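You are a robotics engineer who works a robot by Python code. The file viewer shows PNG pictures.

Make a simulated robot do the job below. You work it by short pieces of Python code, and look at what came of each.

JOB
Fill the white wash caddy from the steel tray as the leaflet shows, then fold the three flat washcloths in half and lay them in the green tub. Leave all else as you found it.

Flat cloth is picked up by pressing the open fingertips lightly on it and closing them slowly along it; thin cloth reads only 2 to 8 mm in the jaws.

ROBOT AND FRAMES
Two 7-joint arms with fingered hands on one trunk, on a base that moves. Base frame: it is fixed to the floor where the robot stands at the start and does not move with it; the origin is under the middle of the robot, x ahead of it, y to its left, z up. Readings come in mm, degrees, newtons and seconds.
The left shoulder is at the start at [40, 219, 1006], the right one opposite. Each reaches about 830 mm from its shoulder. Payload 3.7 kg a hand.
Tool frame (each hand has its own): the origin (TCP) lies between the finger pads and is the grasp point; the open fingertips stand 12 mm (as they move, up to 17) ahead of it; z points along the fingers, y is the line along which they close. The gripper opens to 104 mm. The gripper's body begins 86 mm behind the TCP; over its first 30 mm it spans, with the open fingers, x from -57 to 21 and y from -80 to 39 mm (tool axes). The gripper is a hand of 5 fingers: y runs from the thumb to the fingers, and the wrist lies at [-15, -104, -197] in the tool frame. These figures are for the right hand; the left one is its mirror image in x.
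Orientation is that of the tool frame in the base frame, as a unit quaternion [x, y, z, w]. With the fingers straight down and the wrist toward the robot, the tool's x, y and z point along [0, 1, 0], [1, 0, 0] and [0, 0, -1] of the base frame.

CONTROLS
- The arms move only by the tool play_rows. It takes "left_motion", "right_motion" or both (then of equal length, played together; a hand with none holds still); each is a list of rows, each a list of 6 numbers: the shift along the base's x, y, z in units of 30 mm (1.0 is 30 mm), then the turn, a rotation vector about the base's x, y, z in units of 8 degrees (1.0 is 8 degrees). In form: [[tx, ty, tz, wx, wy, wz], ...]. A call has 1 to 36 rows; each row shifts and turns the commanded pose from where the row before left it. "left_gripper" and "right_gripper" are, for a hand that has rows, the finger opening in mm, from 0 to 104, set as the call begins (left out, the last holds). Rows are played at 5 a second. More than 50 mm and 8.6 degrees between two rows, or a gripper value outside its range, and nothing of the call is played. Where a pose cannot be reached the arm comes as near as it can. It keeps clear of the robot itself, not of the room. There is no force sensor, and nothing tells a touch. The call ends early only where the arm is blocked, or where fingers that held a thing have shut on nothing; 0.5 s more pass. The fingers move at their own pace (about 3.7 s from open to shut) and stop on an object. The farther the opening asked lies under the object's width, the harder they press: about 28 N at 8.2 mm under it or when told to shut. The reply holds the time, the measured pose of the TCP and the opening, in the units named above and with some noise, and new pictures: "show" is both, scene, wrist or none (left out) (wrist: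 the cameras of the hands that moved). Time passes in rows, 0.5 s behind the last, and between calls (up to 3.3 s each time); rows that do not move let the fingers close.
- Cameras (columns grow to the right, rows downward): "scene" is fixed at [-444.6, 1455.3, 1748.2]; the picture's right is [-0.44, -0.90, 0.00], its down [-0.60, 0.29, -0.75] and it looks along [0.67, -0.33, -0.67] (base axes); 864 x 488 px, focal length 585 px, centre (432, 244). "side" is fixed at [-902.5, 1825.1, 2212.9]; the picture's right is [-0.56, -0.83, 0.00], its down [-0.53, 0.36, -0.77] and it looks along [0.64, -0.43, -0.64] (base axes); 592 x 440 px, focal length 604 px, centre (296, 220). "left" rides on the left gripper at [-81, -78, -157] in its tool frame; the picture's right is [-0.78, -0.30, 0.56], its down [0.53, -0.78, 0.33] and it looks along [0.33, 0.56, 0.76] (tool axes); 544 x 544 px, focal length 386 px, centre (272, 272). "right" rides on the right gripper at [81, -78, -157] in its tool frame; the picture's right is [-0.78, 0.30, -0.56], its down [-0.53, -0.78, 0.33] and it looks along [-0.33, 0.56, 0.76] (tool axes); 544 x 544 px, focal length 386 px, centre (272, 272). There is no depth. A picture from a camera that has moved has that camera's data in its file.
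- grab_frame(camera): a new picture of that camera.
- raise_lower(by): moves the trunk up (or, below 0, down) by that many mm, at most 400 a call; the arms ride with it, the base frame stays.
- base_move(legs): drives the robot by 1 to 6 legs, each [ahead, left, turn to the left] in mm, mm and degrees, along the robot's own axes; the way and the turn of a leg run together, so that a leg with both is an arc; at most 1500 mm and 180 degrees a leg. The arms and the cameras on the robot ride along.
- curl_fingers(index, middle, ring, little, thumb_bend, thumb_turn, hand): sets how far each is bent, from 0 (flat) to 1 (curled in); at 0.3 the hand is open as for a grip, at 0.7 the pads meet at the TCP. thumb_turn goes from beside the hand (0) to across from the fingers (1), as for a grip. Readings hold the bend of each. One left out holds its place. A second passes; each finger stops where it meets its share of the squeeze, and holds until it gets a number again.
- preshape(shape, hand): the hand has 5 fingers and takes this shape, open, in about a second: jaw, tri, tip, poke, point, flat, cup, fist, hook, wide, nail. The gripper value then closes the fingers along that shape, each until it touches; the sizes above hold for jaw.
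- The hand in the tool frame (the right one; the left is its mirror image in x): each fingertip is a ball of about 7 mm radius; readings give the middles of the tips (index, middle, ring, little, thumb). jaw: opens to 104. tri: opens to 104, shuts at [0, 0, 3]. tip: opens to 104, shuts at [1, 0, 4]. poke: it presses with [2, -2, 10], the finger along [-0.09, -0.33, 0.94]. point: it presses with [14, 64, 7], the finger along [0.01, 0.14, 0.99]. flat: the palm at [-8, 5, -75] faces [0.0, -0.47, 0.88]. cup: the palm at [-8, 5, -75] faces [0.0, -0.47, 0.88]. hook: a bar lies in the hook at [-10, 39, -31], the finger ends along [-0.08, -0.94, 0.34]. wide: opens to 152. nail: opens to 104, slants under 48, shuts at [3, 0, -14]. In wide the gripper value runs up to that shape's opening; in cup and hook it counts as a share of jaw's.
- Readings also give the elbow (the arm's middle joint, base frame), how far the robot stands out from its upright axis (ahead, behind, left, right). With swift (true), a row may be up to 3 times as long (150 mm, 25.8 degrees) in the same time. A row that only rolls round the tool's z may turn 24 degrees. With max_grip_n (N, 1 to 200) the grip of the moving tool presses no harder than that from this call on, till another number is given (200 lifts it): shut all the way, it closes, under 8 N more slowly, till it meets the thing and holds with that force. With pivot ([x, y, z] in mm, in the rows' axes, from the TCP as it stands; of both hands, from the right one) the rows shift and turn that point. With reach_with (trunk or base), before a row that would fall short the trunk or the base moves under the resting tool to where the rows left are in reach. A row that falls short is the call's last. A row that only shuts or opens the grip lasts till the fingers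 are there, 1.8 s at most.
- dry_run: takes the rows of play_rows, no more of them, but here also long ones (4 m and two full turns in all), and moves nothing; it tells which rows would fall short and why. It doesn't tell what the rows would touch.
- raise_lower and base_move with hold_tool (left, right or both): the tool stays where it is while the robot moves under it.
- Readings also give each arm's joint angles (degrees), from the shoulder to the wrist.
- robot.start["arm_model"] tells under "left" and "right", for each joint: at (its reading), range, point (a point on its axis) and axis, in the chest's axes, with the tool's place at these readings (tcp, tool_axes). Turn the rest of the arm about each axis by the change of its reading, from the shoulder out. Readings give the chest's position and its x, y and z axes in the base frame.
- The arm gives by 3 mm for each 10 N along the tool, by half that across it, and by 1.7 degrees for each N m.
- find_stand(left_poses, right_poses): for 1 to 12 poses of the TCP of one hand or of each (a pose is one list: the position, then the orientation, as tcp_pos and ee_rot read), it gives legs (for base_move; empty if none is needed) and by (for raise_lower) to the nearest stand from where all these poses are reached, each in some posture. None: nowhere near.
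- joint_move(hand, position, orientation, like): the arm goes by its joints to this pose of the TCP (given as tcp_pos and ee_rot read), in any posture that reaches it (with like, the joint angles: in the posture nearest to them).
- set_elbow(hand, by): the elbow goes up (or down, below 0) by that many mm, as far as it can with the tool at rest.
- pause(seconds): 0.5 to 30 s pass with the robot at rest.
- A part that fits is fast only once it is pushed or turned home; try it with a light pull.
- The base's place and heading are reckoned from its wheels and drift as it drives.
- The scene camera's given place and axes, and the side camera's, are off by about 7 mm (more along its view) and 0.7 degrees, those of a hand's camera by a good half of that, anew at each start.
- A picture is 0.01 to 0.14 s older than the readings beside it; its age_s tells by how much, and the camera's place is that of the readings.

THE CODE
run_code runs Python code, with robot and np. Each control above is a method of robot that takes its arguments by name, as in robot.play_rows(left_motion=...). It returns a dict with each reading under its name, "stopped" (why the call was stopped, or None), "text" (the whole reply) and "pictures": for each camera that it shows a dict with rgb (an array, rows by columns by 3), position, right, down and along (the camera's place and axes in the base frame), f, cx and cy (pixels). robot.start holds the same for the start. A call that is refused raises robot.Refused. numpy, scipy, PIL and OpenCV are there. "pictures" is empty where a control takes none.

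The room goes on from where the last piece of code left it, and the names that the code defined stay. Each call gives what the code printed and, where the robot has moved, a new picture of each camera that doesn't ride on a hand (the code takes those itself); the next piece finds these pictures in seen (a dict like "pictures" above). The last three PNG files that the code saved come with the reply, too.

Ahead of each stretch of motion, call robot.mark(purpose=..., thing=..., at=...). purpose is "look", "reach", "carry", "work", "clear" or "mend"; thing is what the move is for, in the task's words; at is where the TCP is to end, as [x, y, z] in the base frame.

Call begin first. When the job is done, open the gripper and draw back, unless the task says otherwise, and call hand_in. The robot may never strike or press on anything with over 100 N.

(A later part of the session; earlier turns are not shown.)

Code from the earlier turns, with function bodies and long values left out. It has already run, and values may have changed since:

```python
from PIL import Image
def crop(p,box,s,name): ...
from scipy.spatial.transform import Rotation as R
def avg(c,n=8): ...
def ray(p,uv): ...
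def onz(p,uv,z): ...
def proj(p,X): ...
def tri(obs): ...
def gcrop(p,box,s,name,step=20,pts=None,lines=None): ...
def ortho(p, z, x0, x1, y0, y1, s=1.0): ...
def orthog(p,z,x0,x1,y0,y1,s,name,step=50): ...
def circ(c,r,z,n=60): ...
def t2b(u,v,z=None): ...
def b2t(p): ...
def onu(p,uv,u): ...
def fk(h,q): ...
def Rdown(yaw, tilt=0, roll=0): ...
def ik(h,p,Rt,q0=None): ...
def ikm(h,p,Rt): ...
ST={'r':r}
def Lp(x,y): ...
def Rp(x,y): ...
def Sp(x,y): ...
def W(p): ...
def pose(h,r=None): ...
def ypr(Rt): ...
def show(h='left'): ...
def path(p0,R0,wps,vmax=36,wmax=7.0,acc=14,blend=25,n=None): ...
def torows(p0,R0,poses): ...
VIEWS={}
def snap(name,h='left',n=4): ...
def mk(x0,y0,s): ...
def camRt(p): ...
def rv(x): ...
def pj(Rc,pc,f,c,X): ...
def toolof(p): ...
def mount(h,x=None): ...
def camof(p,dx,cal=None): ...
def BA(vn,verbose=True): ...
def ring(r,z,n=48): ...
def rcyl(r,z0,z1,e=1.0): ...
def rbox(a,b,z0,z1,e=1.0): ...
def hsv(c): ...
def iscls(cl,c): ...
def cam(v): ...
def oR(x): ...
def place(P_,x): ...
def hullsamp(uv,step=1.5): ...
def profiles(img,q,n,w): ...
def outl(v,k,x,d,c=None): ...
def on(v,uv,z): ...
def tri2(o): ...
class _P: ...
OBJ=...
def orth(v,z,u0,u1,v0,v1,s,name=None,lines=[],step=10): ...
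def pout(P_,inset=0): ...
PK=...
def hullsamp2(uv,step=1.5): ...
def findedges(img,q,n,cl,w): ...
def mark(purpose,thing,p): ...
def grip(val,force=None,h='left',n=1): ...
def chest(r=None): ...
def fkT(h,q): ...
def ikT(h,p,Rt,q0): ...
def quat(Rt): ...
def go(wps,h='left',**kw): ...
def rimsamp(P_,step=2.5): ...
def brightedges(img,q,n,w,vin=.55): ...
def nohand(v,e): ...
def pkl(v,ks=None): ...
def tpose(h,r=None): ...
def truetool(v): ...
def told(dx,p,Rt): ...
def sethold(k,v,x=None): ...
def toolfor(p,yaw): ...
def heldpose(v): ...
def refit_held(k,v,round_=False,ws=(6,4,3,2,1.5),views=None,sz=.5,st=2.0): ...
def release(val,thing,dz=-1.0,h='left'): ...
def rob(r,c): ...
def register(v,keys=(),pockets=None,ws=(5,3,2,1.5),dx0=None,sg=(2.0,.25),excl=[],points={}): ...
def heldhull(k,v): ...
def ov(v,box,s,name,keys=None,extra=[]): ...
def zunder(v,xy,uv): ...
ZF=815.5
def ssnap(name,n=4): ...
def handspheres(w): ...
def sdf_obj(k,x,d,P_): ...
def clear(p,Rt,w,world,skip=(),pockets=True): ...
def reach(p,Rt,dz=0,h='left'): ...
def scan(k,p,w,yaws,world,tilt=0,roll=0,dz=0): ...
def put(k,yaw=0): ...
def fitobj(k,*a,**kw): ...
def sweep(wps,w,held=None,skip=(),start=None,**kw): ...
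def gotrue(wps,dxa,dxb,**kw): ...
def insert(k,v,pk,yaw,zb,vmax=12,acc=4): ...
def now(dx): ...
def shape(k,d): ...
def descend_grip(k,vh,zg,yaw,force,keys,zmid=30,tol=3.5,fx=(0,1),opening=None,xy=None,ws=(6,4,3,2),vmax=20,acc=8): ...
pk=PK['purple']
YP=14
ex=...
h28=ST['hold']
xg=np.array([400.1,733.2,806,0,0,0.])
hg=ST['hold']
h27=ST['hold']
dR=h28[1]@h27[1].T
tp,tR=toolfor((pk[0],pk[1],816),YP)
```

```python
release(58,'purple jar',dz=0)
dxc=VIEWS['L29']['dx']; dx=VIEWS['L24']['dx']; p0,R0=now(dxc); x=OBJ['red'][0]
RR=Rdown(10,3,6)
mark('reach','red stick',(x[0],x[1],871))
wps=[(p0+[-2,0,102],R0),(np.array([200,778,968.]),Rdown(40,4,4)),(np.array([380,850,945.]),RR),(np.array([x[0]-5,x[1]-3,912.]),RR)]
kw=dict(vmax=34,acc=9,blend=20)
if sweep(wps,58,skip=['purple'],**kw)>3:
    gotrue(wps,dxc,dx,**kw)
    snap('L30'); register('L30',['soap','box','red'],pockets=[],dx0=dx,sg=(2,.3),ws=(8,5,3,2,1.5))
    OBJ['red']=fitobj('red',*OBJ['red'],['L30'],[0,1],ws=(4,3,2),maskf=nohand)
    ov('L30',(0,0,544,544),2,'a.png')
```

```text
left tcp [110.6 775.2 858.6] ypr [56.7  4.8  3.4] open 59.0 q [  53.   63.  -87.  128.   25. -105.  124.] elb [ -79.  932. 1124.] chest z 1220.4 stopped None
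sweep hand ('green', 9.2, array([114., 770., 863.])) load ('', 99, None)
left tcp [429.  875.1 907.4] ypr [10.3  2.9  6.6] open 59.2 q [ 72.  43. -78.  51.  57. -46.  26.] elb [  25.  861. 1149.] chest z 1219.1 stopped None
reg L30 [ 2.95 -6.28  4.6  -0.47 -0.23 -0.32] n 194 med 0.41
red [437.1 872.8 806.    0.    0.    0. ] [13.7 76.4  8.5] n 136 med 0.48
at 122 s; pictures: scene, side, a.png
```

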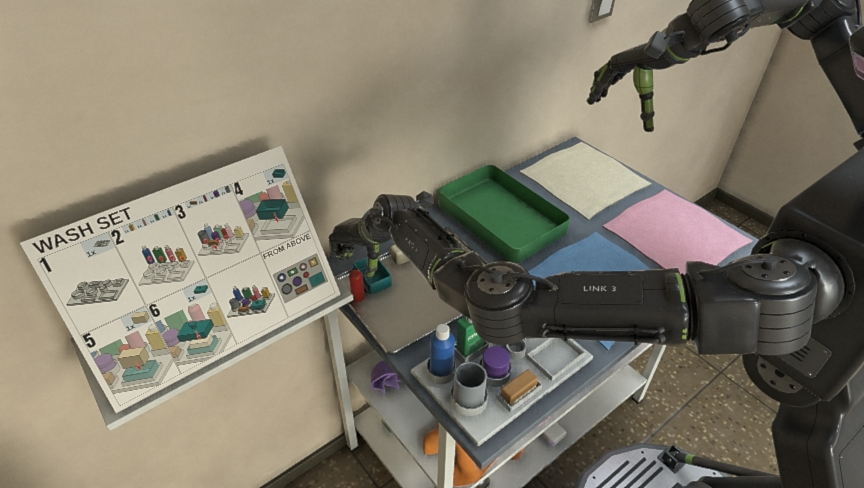

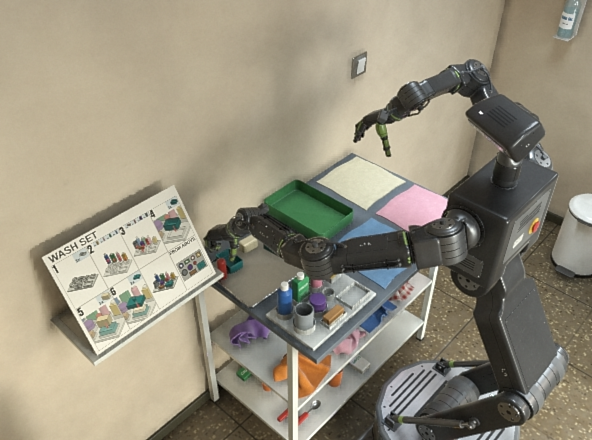

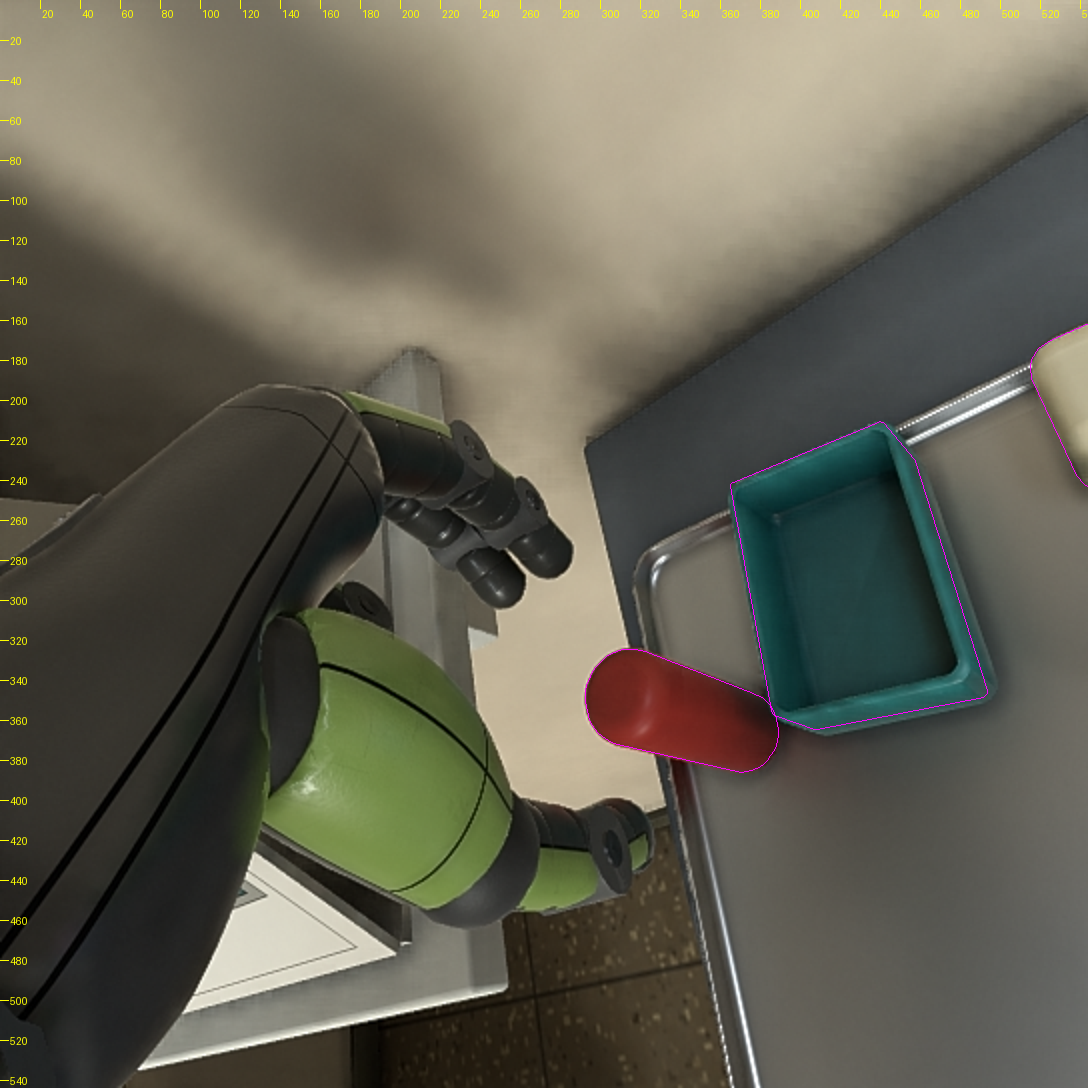

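```python
v=descend_grip('red','L30',868,RR,9,['red','soap'],zmid=28,opening=42,ws=(4,3,2))
ov(v,(180,200,544,544),3,'a.png')
```

```text
left tcp [433.6 879.4 863.6] ypr [10.3  3.   6.7] open 42.0 q [ 68.  39. -77.  42.  58. -40.  22.] elb [  34.  842. 1128.] chest z 1219.1 stopped None
reg L30a [ 3.5  -6.53  4.18 -0.46 -0.25 -0.33] n 126 med 0.43
red [437.  872.8 806.    0.    0.    0. ] [13.7 76.4  8.5] n 167 med 0.45
in tool [-0.4 -0.6 -0.1]
left tcp [433.5 879.3 863.5] ypr [10.3  3.   6.7] open 21.6 q [ 68.  39. -77.  42.  58. -40.  22.] elb [  34.  842. 1128.] chest z 1219.1 stopped None
[[-8.7, 16.5, 4.5], [9.0, 16.6, 4.6], [25.0, -6.6, -60.3], [35.6, -6.8, -66.3], [-0.4, -20.6, 3.4]]
red [437.7 873.3 806.    0.    0.    0. ] [13.7 76.4  8.5] n 145 med 0.69
hold [-6.6 -3.1 61.1]
at 126 s; pictures: scene, side, a.png
```

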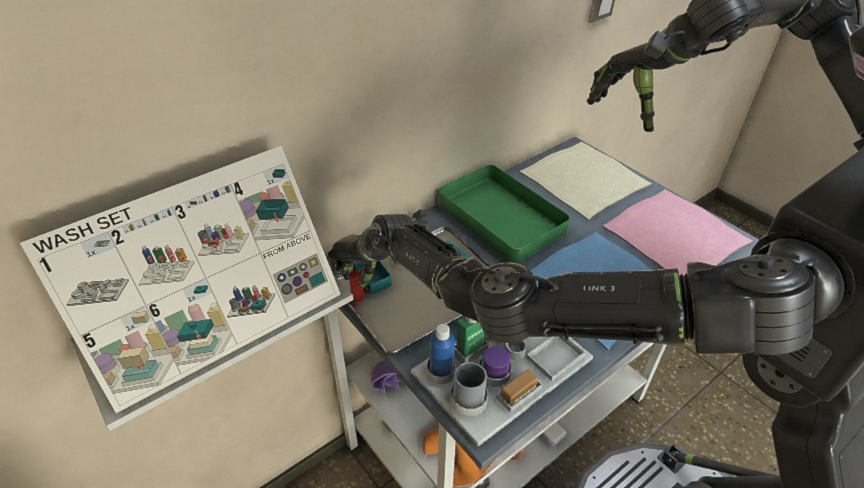

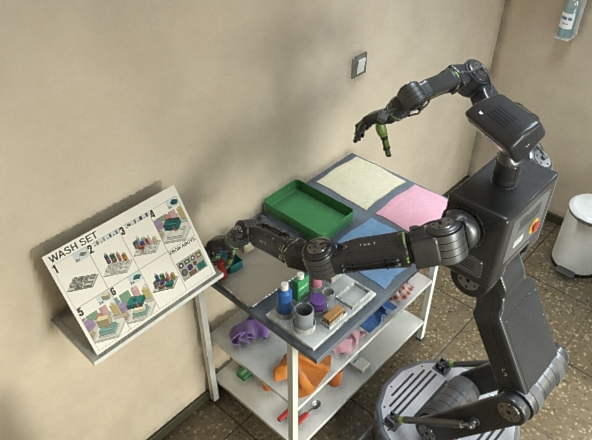

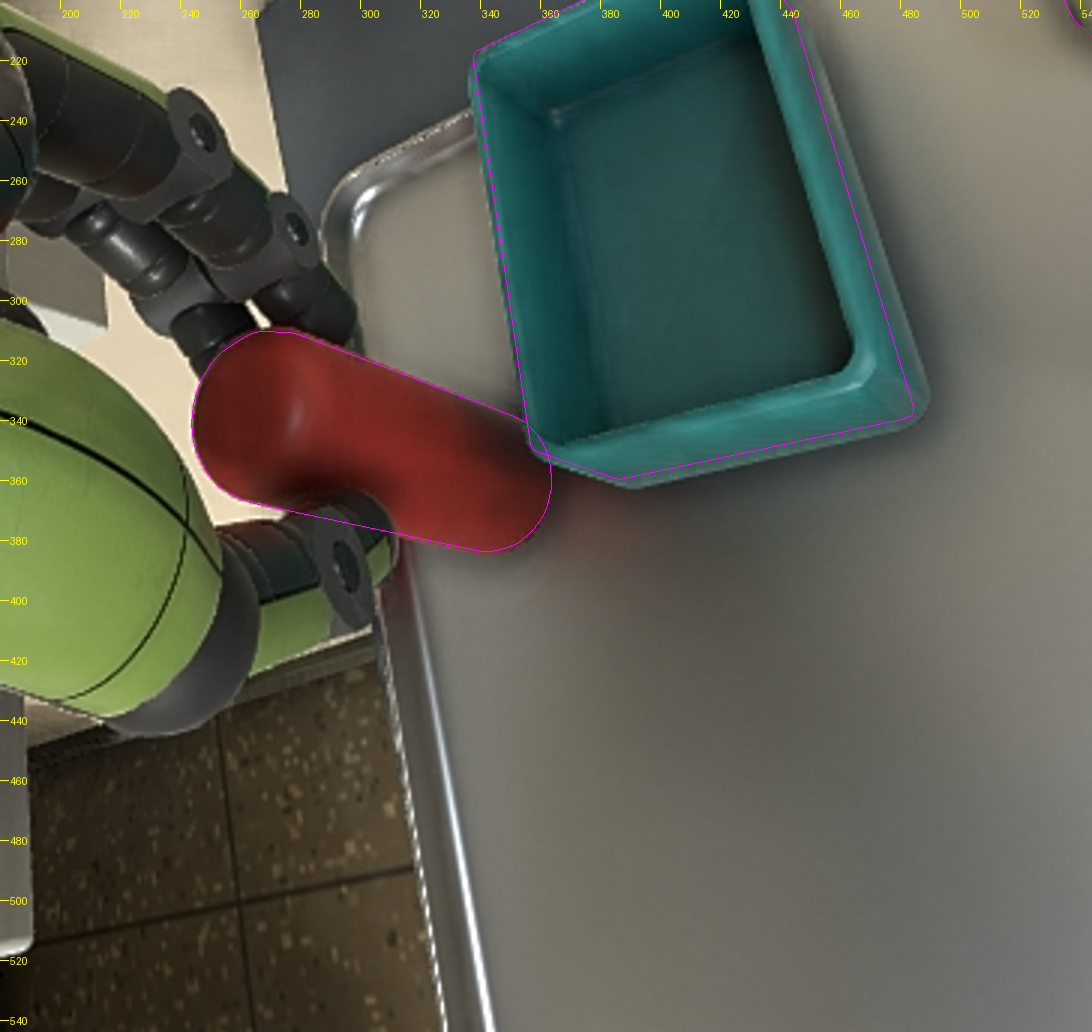

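```python
ST['true']=truetool('L30b'); p0,R0=ST['true']; dx=VIEWS['L30b']['dx']; dxc=VIEWS['L28']['dx']
pk=PK['red']; YR=53; tp,tR=toolfor((pk[0],pk[1],845),YR); print(tp.round(1),ypr(tR).round(1), clear(tp-[0,0,29],tR,36,OBJ,['red']),reach(tp,tR),reach((128,712,1008),tR))
wps=[(p0+[-6,-2,50],R0),(np.array([255,765,1010.]),rv([0,0,-18])@tR),(np.array([128,710,1010.]),tR),(tp+[-1,0,45],tR),(tp,tR)]
kw=dict(vmax=34,acc=8,blend=22)
if sweep(wps,22,'red',**kw)>3:
    mark('carry','red stick',tp-[0,0,29]); gotrue(wps,dx,dxc,**kw)
    snap('L31'); ex=heldhull('red','L30b'); register('L31',['green','pink','talc','purple'],pockets=['red','talc','purple','brush','pink','box'],dx0=dxc,excl=ex,sg=(2,.3))
    x=refit_held('red','L31',round_=True,sz=1,ws=(4,3,2,1.5),st=1)
    ov('L31',(140,100,544,544),3,'a.png',extra=pkl('L31'))
```

```text
[125.7 705.3 906.6] [63.   3.1  6.2] ('green', 11.8) (array([  91.,   44., -118.,  126.,   58., -105.,  147.]), np.float64(0.0), 10) (array([ 116.,   45., -124.,  131.,   75., -103.,  143.]), np.float64(0.0), 12)
sweep hand ('pink', 14.6, array([126., 705., 907.])) load ('box', 10.3, array([434., 872., 898.]))
left tcp [121.9 709.3 905.2] ypr [63.1  3.8  6.6] open 21.3 q [  94.   42. -122.  126.   59. -103.  149.] elb [  37.  860. 1229.] chest z 1221.2 stopped None
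reg L31 [ 0.83 -3.05  1.08 -0.9  -0.76 -0.76] n 356 med 0.38
red [123.8 707.3 844.9  52.4   0.1  -0.5] [13.7 76.4  8.5] n 113 med 0.41
pred [123.5 706.5 844.6  52.4  -0.6  -0.2]
hold [-6.4 -2.2 60.9]
at 131 s; pictures: scene, side, a.png
```

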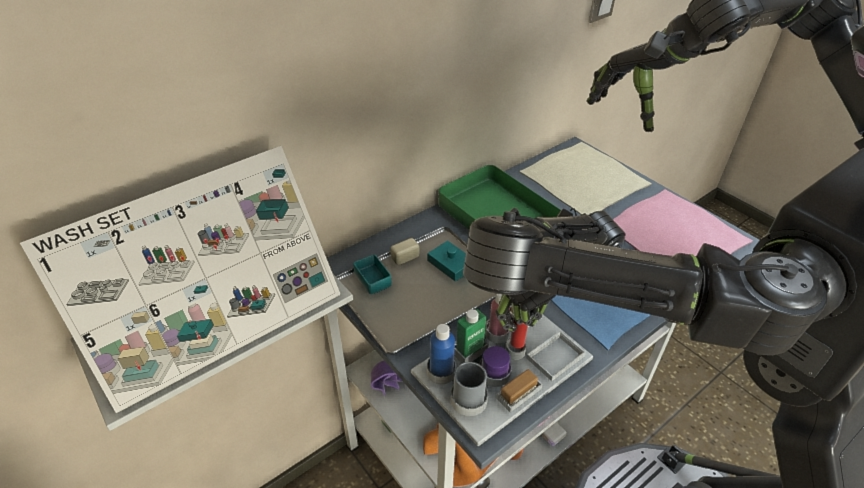

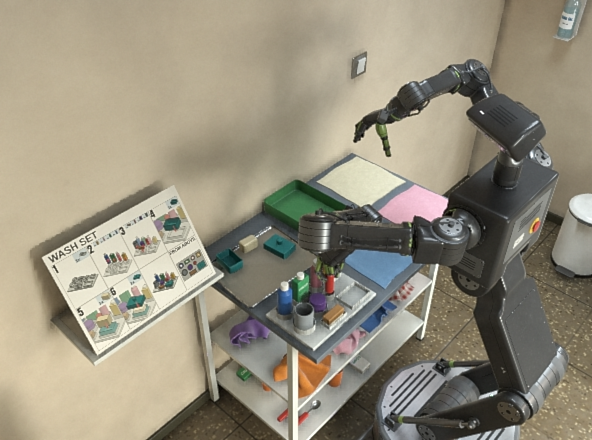

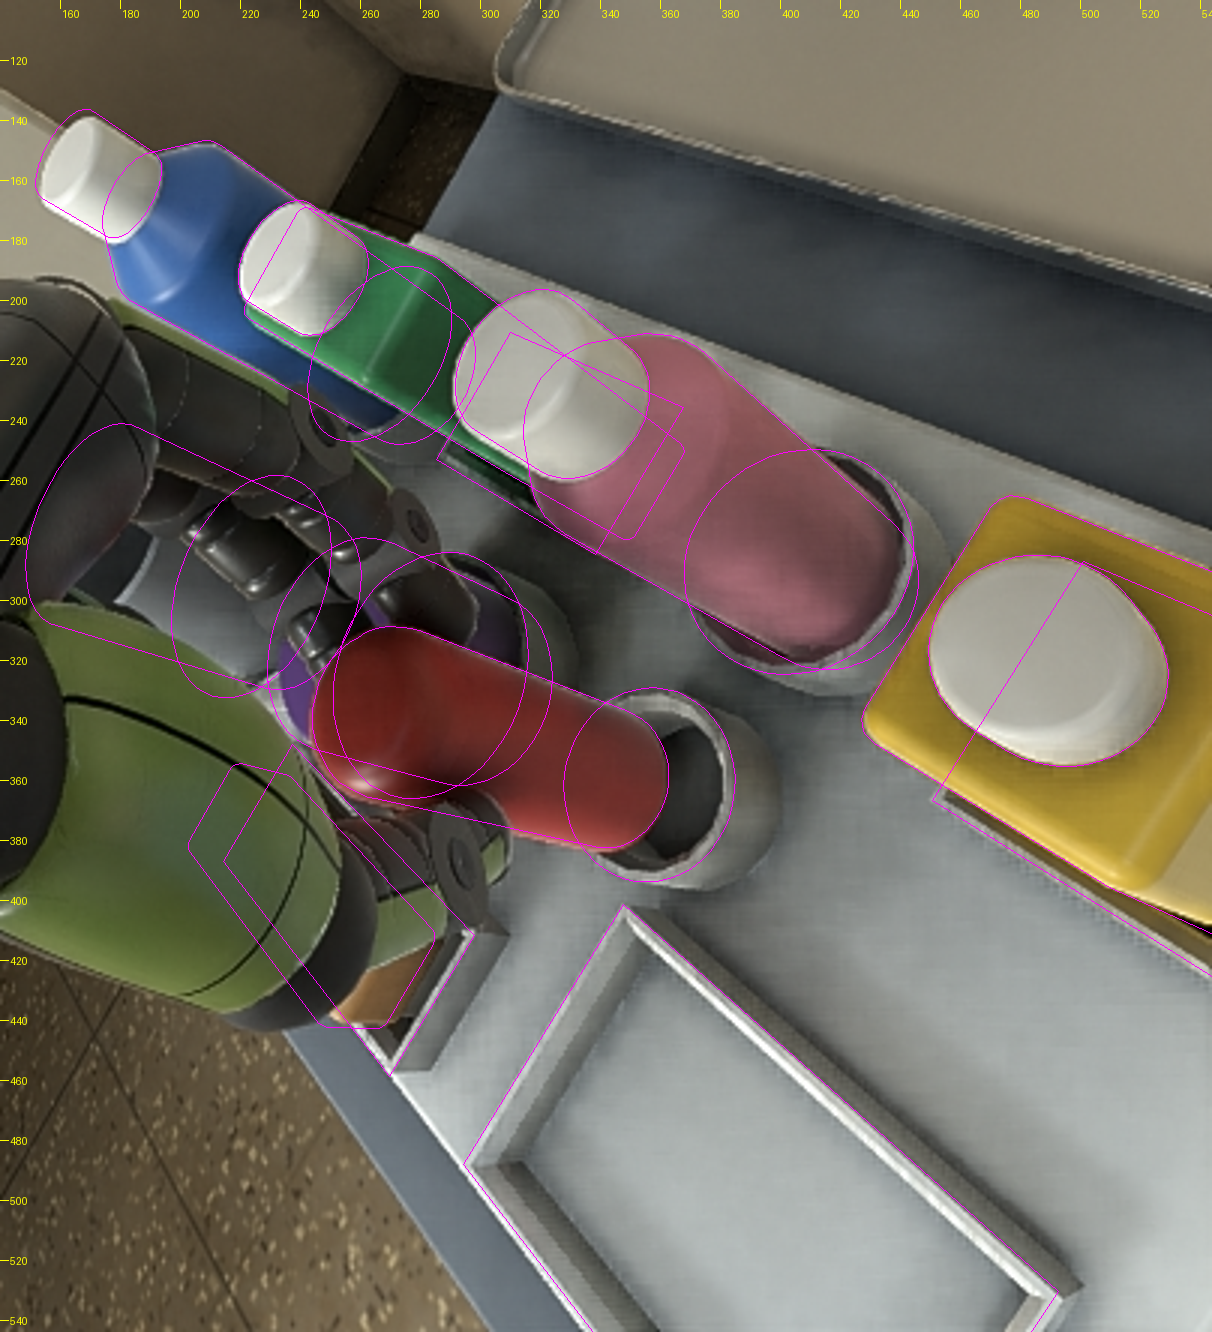

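```python
ssnap('S5'); x=refit_held('red','L31',round_=True,views=['L31','S5'],sz=1.5,ws=(3,2,1.5),st=1)
insert('red','L31',PK['red'],YR,ZF+.5)
snap('L32'); register('L32',['green','pink','talc'],pockets=['red','talc','brush','pink','box'],dx0=VIEWS['L31']['dx'],excl=ex,sg=(1.5,.3))
OBJ['red']=(heldpose('L32'),OBJ['red'][1]); print(OBJ['red'][0].round(1))
ov('L32',(140,170,544,544),3,'a.png',extra=pkl('L32'))
gcrop(VIEWS['L30'],(350,195,515,380),6,'b.png'); gcrop(VIEWS['L27'],(205,190,340,330),7,'c.png')
```

```text
red [122.7 707.  845.1  52.4   0.8   0.1] [13.7 76.4  8.5] n 148 med 0.36
pred [123.8 707.3 844.9  52.4   0.1  -0.5]
hold [-5.5 -3.  60.7]
left tcp [125.  708.7 875.8] ypr [63.9  4.1  6.1] open 21.3 q [  91.   40. -125.  123.   56. -101.  152.] elb [  43.  851. 1213.] chest z 1220.8 stopped None
reg L32 [ 1.36 -3.33  1.06 -0.91 -0.94 -0.86] n 367 med 0.25
[127.1 706.3 815.5  53.1   0.2  -0.4]
at 132 s; pictures: scene, side, a.png, b.png, c.png
```

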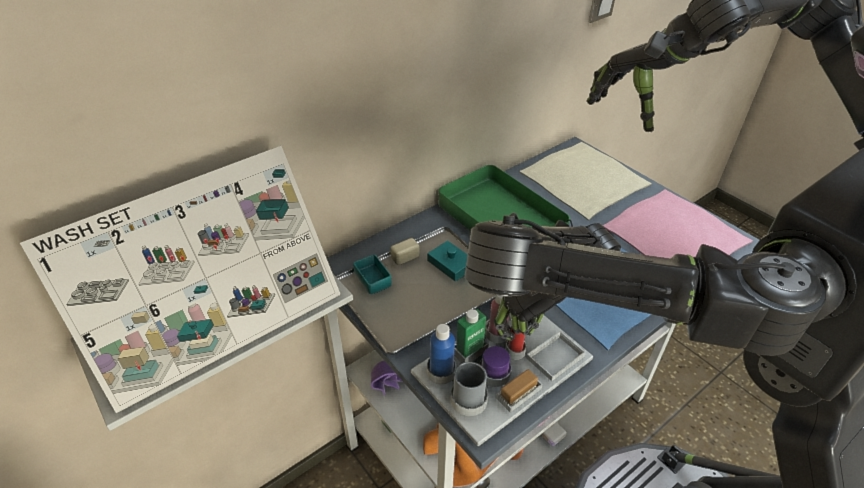

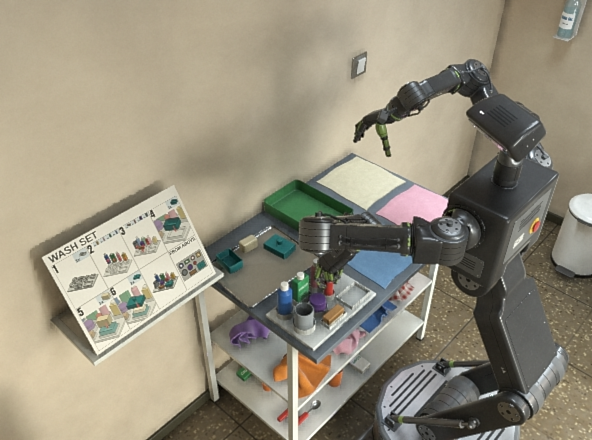

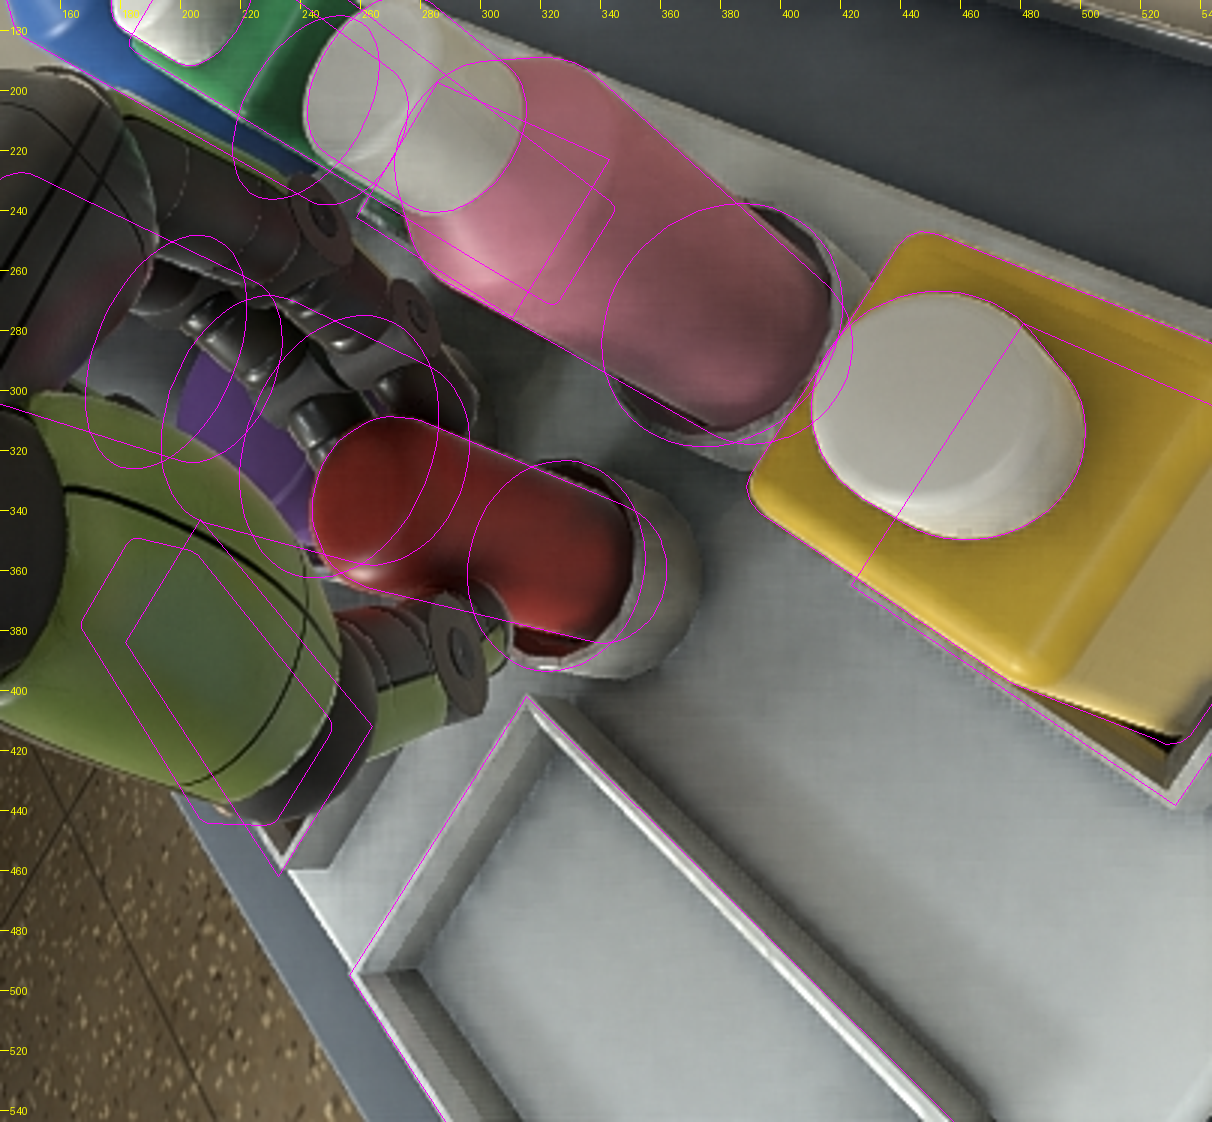

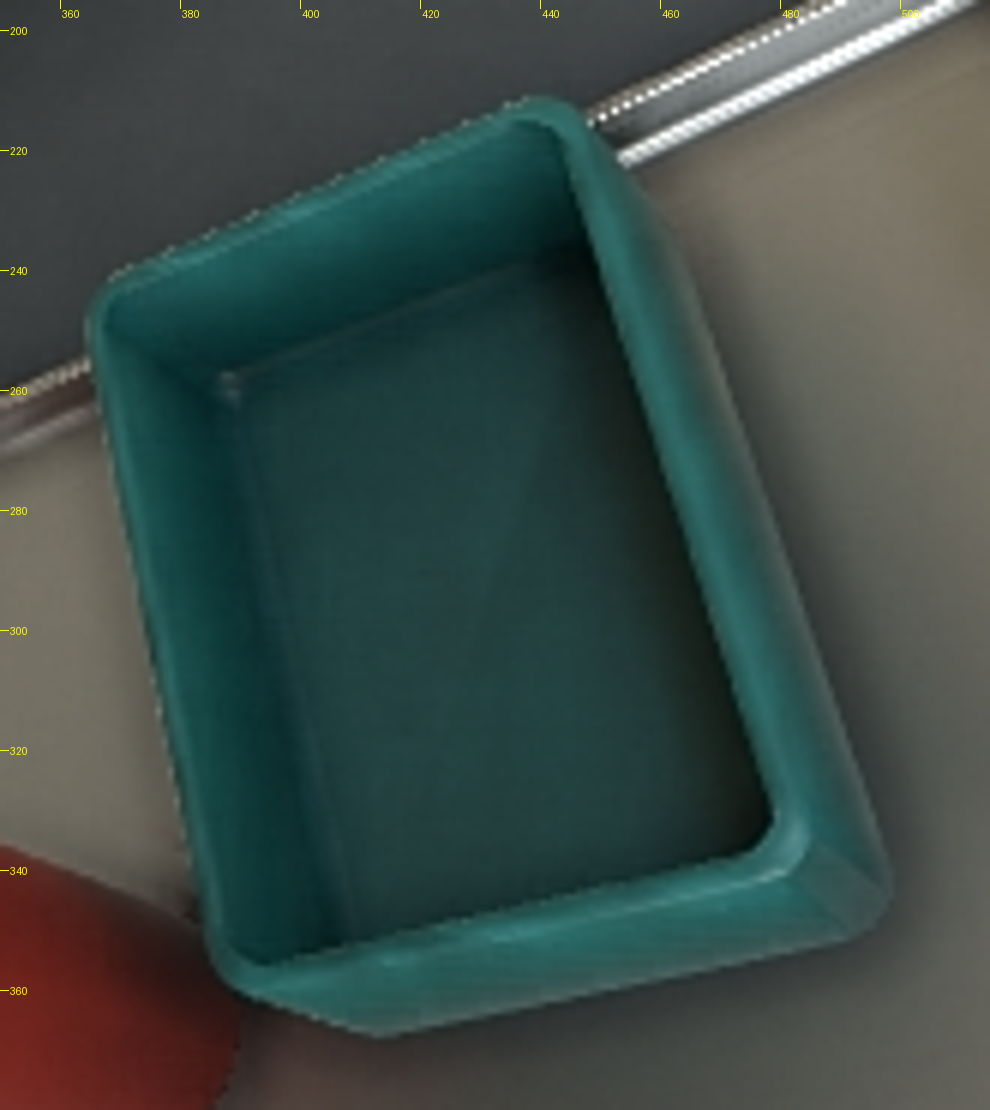

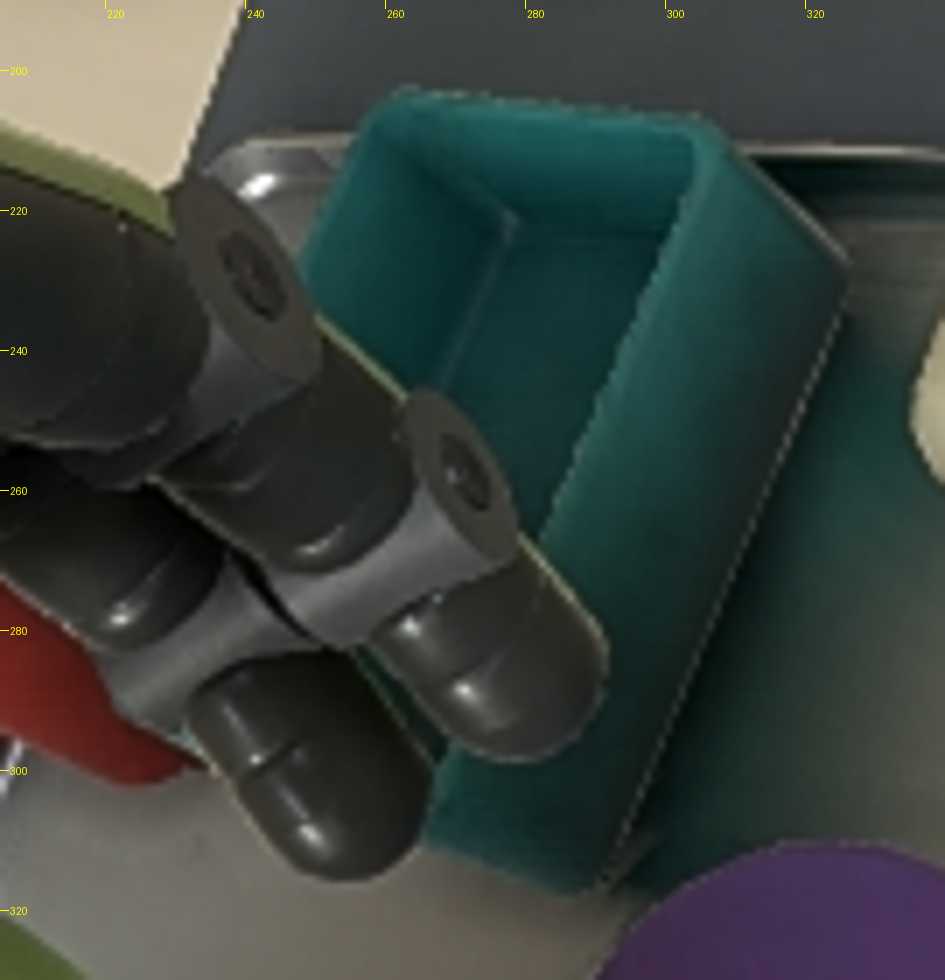

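```python
OBJ['red']=(np.array([126.5,706,816,0,0,0]),OBJ['red'][1])
def prism(a,b,z0,z1,r):
    t=np.linspace(0,np.pi/2,6); c=np.stack([a/2-r+r*np.cos(t),b/2-r+r*np.sin(t)],-1); c=np.vstack([c*[i,j] for i in(-1,1) for j in(-1,1)])
    return np.vstack([np.c_[c,np.full(len(c),z)] for z in(z0,z1)])
_shape3=shape
def shape(k,d):
    if k=='box': return [('teal2',prism(d[0],d[1],0.5,d[2]-.3,d[3]))]
    if k=='lid': return [('teal2',prism(d[0],d[1],0,d[2],.8))]
    return _shape3(k,d)
_iscls=iscls
def iscls(cl,c):
    if cl=='teal2':
        H,S_,V_=hsv(c).T; return (H>140)&(H<198)&(S_>.14)
    return _iscls(cl,c)
OBJ['box']=fitobj('box',OBJ['box'][0],[81,54,32,5],['L2','L16','L19','L21','L24','L27','L30','L30a','S5'],[0,1,3],range(4),ws=(4,3,2,1.5),maskf=nohand)
OBJ['lid']=fitobj('lid',*OBJ['lid'],['L2','L3','L4','L12','L13','L15','L18','L21','L22','S5'],[0,1,3],range(3),ws=(4,3,2,1.5),maskf=nohand)
OBJ['soap']=fitobj('soap',*OBJ['soap'],['L2','L13','L15','L21','L24','L27','S5'],[0,1,3],range(4),ws=(3,2,1.5),maskf=nohand)
ov('L30',(350,195,515,380),5,'a.png',['box']); ov('L21',(280,60,430,190),7,'b.png',['lid'])
x=OBJ['box'][0]
for dz in(-100,-130):
    for t in(0,3):
        print(dz,t,reach((x[0]-3,x[1]+6,830),Rdown(x[3],t),dz),reach((x[0]-8,x[1]+6,880),Rdown(x[3],t),dz),reach((477,726,837),Rdown(-5,t),dz),reach((67,657,842),Rdown(-88.6,t),dz))
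WD=dict(OBJ); print(clear(np.array([x[0],x[1],834]),Rdown(x[3],3),98,WD,['box']),clear(np.array([69.6,653,844]),Rdown(-88.6,3),92,WD,['box']))
WD['box']=(np.array([69.6,653,816,-88.6,0,0]),OBJ['box'][1])
print('soap',clear(np.array([69.6,653,860]),Rdown(1.4),46,WD,['soap','box']),reach((67,657,858),Rdown(1.4),10),reach((67,657,885),Rdown(1.4),10))
print('lid',clear(np.array([69.6,653,875]),Rdown(-88.6),30,WD,['soap','lid']),reach((67,657,873),Rdown(-88.6),10))
```

```text
box [465.5 817.2 806.   -5.6   0.    0. ] [82.  55.7 31.5  4.8] n 1229 med 0.29
lid [399.3 648.6 806.    6.4   0.    0. ] [90.9 64.2 24.3] n 1332 med 0.25
soap [479.6 720.7 806.   -4.9   0.    0. ] [36.5 62.2 39.3  8.2] n 564 med 0.24
-100 0 (array([ 72.,  27., -44.,  24.,  61., -53., -18.]), np.float64(0.0), 22) (array([ 75.,  32., -52.,  34.,  65., -59., -11.]), np.float64(0.0), 32) (array([ 72.,  23., -56.,  35.,  58., -54.,   2.]), np.float64(0.0), 33) (array([ 38.,  75., -49., 126., 101., -62., -50.]), np.float64(0.0), 18)
-100 3 (array([ 68.,  30., -45.,  33.,  61., -52., -14.]), np.float64(0.0), 31) (array([ 72.,  35., -52.,  41.,  64., -56.,  -8.]), np.float64(0.0), 39) (array([ 70.,  26., -56.,  41.,  56., -52.,   5.]), np.float64(0.0), 39) (array([ 29.,  75., -41., 125., 104., -62., -53.]), np.float64(0.0), 19)
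-130 0 (array([ 74.,  29., -48.,  29.,  63., -57., -15.]), np.float64(0.0), 27) (array([ 78.,  33., -55.,  36.,  67., -61.,  -9.]), np.float64(0.0), 34) (array([ 75.,  25., -58.,  37.,  60., -57.,   4.]), np.float64(0.0), 35) (array([ 44.,  76., -50., 127., 105., -65., -47.]), np.float64(0.0), 17)
-130 3 (array([ 71.,  32., -48.,  36.,  63., -54., -11.]), np.float64(0.0), 34) (array([ 76.,  36., -54.,  42.,  66., -59.,  -6.]), np.float64(0.0), 40) (array([ 73.,  27., -58.,  44.,  57., -55.,   7.]), np.float64(0.0), 42) (array([ 35.,  76., -41., 126., 107., -64., -51.]), np.float64(0.0), 18)
('soap', 49.1) ('p_box', 5.9)
soap ('p_box', 21.5) (array([ 13.,  64., -55., 141.,   7., -76.,  74.]), np.float64(0.0), 3) (array([  8.,  62., -44., 144.,  12., -80.,  69.]), np.float64(2.2), 0)
lid ('box', 16.0) (array([ 26.,  69., -49., 119.,  93., -57., -56.]), np.float64(0.0), 25)
at 132 s; pictures: a.png, b.png
```

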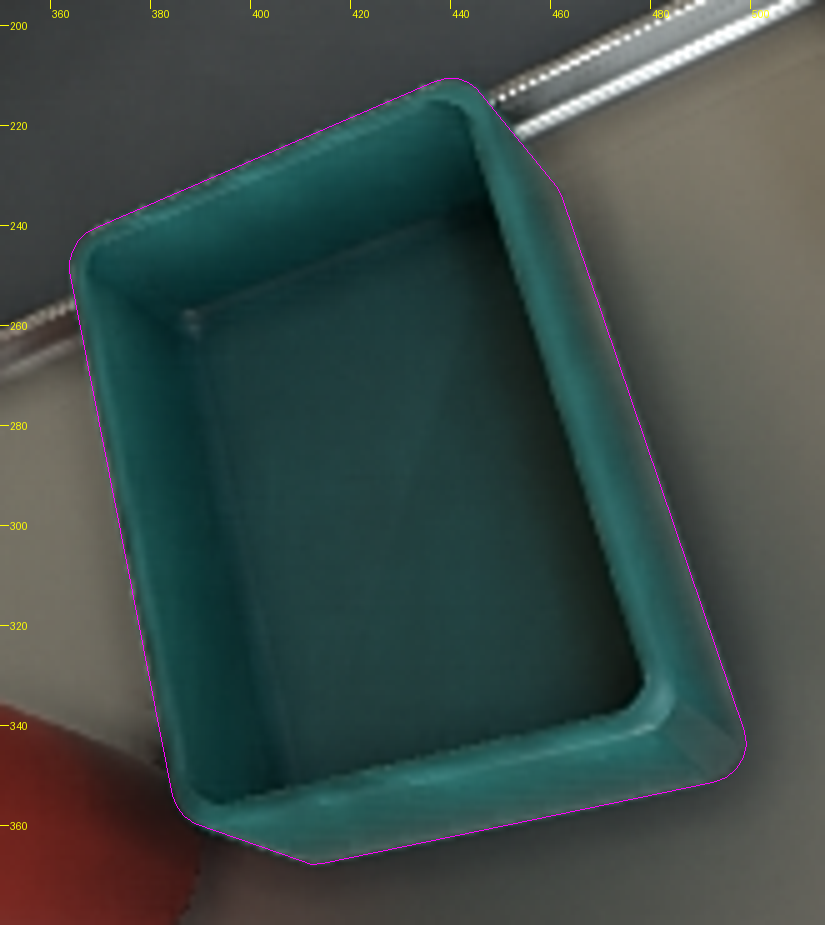

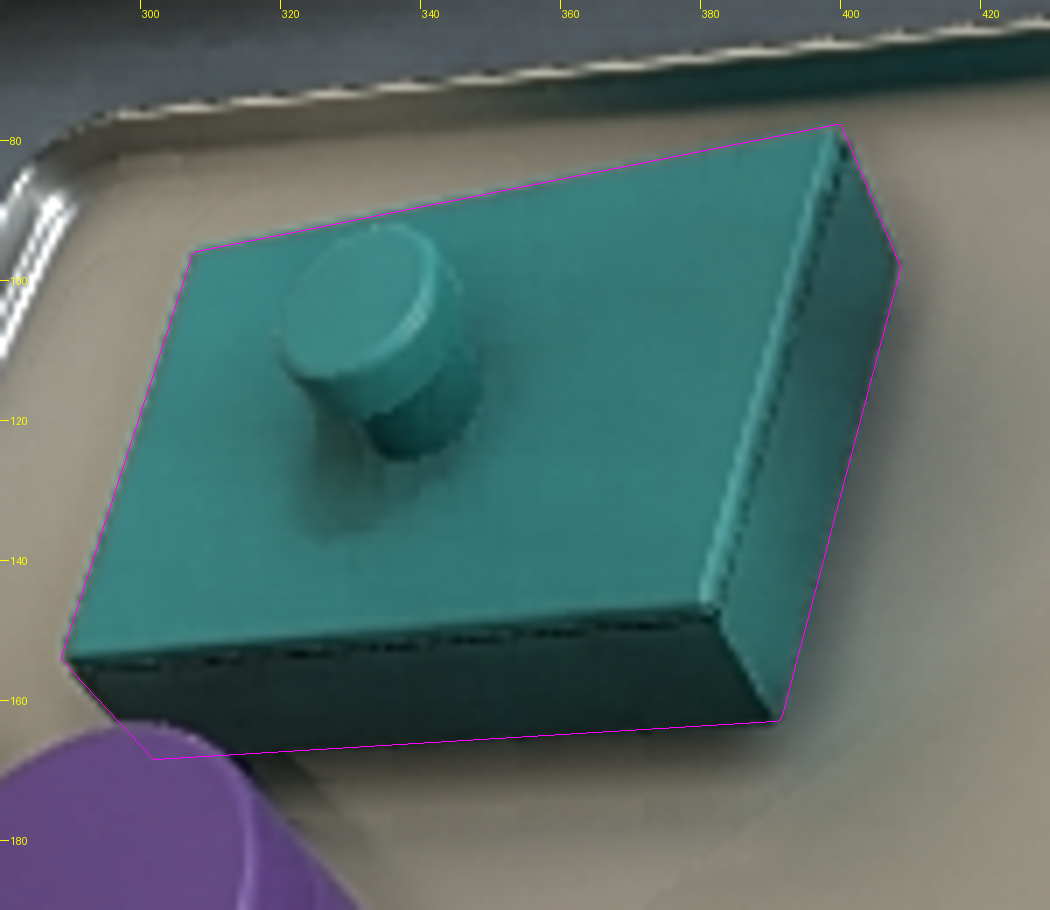

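```python
release(36,'red stick',dz=0)
dxc=VIEWS['L32']['dx']; dx=VIEWS['L30']['dx']; p0,R0=now(dxc); x=OBJ['box'][0]
RX=Rdown(x[3],2)
mark('reach','soap box',(x[0],x[1],834))
wps=[(p0+[-3,0,95],R0),(np.array([230,738,982.]),Rdown(38,3,3)),(np.array([x[0]-10,x[1]-2,978.]),RX)]
kw=dict(vmax=34,acc=10,blend=20)
c1=sweep([(p0+[-1,0,30],R0)],52,skip=['red'],**kw); c2=sweep(wps,100,start=(p0+[-3,0,90],R0),**kw); c3=sweep(wps[:1],75,start=(p0+[-1,0,40],R0),**kw)
if min(c1,c2,c3)>3:
    gotrue(wps,dxc,dx,grip=100,**kw)
    r=robot.raise_lower(by=-95); ST['r']=r; show()
    snap('L33'); register('L33',['soap','box'],pockets=[],dx0=dx,sg=(2,.3),ws=(8,5,3,2,1.5))
    OBJ['box']=fitobj('box',*OBJ['box'],['L33'],[0,1,3],ws=(4,3,2),maskf=nohand)
    ov('L33',(0,0,544,544),2,'a.png')
```

```text
left tcp [124.8 708.5 876.1] ypr [63.9  4.   6.1] open 36.3 q [  91.   40. -125.  123.   56. -101.  152.] elb [  43.  851. 1213.] chest z 1220.8 stopped None
sweep hand ('green', 8.3, array([126., 705., 877.])) load ('', 99, None)
sweep hand ('pink', 34.1, array([212., 732., 980.])) load ('', 99, None)
sweep hand ('green', 9.0, array([125., 705., 917.])) load ('', 99, None)
left tcp [452.2 821.7 972.8] ypr [-5.1  1.3  0.2] open 95.9 q [  90.   38. -105.   43.  102.  -42.   -2.] elb [  51.  840. 1217.] chest z 1220.5 stopped None
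left tcp [451.6 820.9 879.4] ypr [-5.2  1.4  0.3] open 95.9 q [  91.   38. -107.   43.  104.  -41.   -2.] elb [  52.  840. 1125.] chest z 1125.2 stopped None
reg L33 [ 2.   -5.47  2.1  -0.36 -0.2  -0.42] n 240 med 0.25
box [465.5 817.5 806.   -5.1   0.    0. ] [82.  55.7 31.5  4.8] n 196 med 0.36
at 139 s; pictures: scene, side, a.png
```

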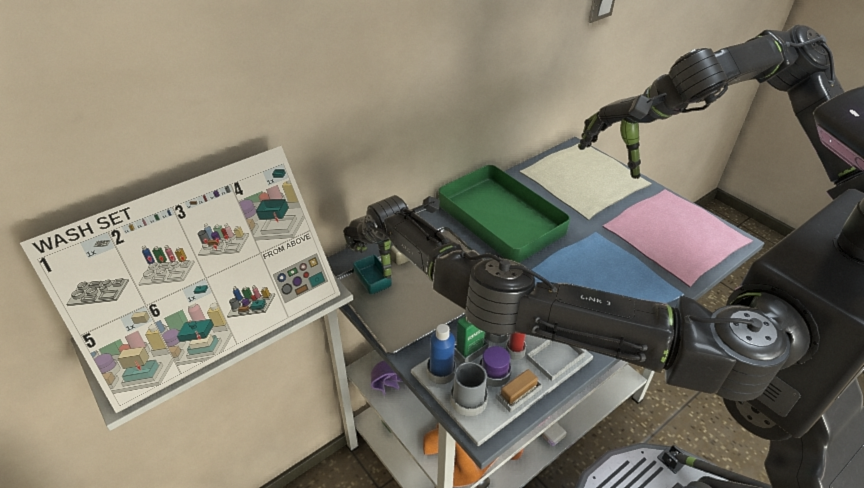

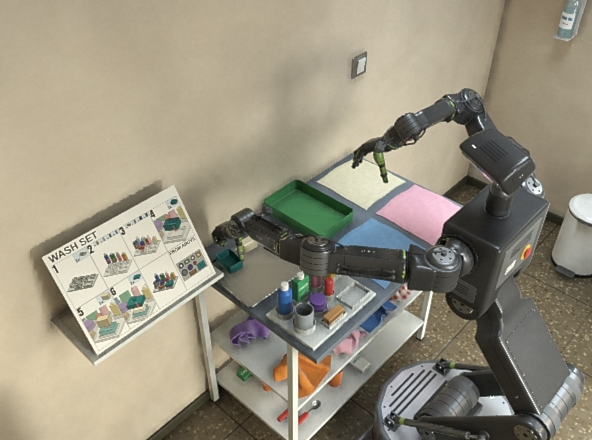

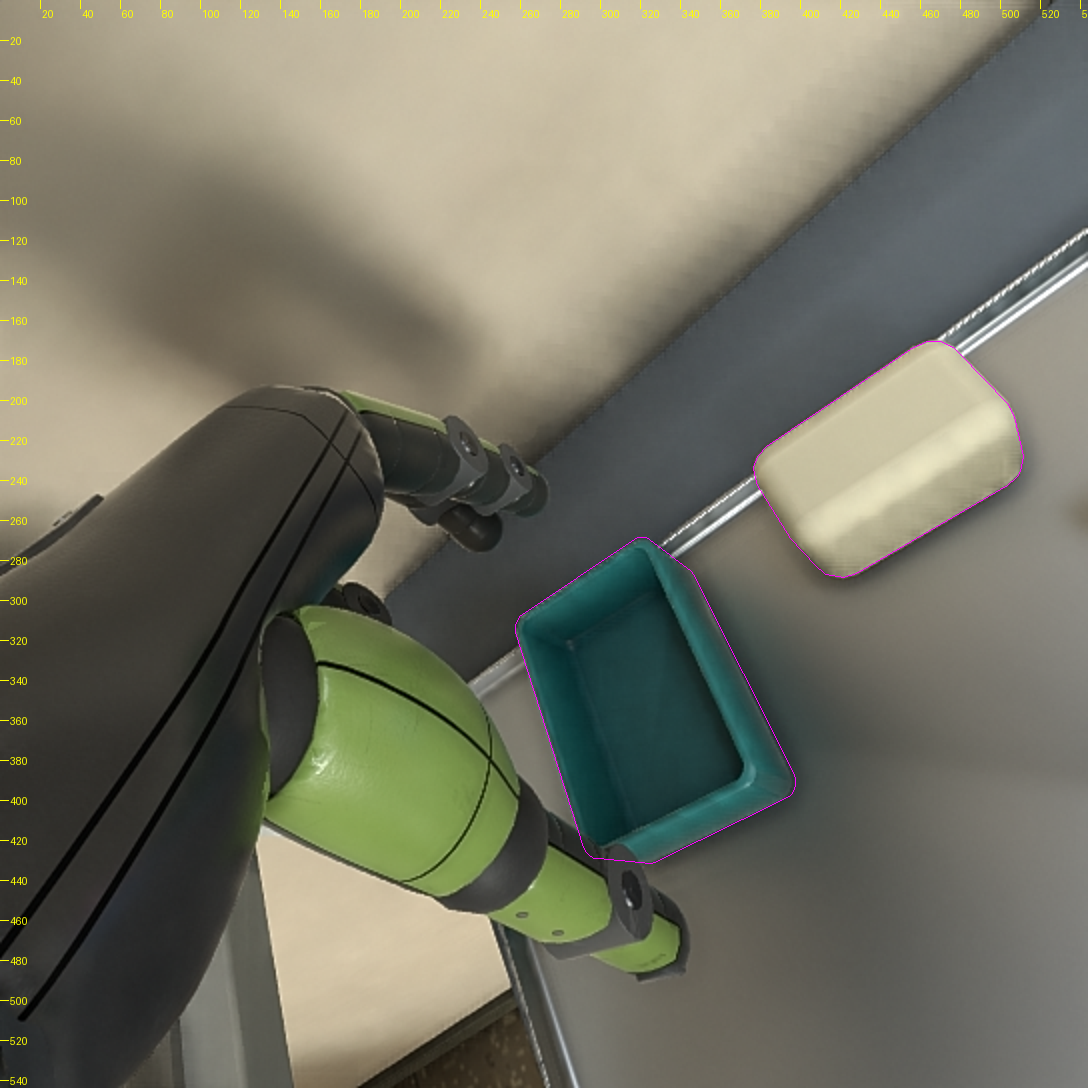

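```python
RX=Rdown(-5.3,2)
v=descend_grip('box','L33',834,RX,8,['box','soap'],zmid=24,fx=(0,1,3),ws=(4,3,2))
ov(v,(180,200,544,544),3,'a.png')
```

```text
left tcp [464.  822.6 829.9] ypr [-5.2  1.7  0.1] open 95.9 q [  83.   32. -101.   29.  108.  -39.  -13.] elb [  68.  810. 1087.] chest z 1125.2 stopped None
reg L33a [ 3.11 -5.57  1.82 -0.31 -0.21 -0.42] n 191 med 0.23
box [465.3 818.2 806.   -6.4   0.    0. ] [82.  55.7 31.5  4.8] n 118 med 0.39
in tool [ 1.1 -2.1 -0.1]
left tcp [464.1 823.  830.3] ypr [-5.1  1.7  0.1] open 77.2 q [  83.   32. -101.   29.  108.  -39.  -13.] elb [  68.  810. 1087.] chest z 1125.2 stopped None
[[-9.2, 46.3, 3.9], [9.1, 46.1, 3.8], [24.9, -7.5, -60.4], [35.1, -8.1, -66.8], [-0.1, -46.3, 2.6]]
box [467.1 818.3 806.   -6.2   0.    0. ] [82.  55.7 31.5  4.8] n 95 med 0.45
hold [ 0.9 -1.3 26.2]
at 142 s; pictures: scene, side, a.png
```

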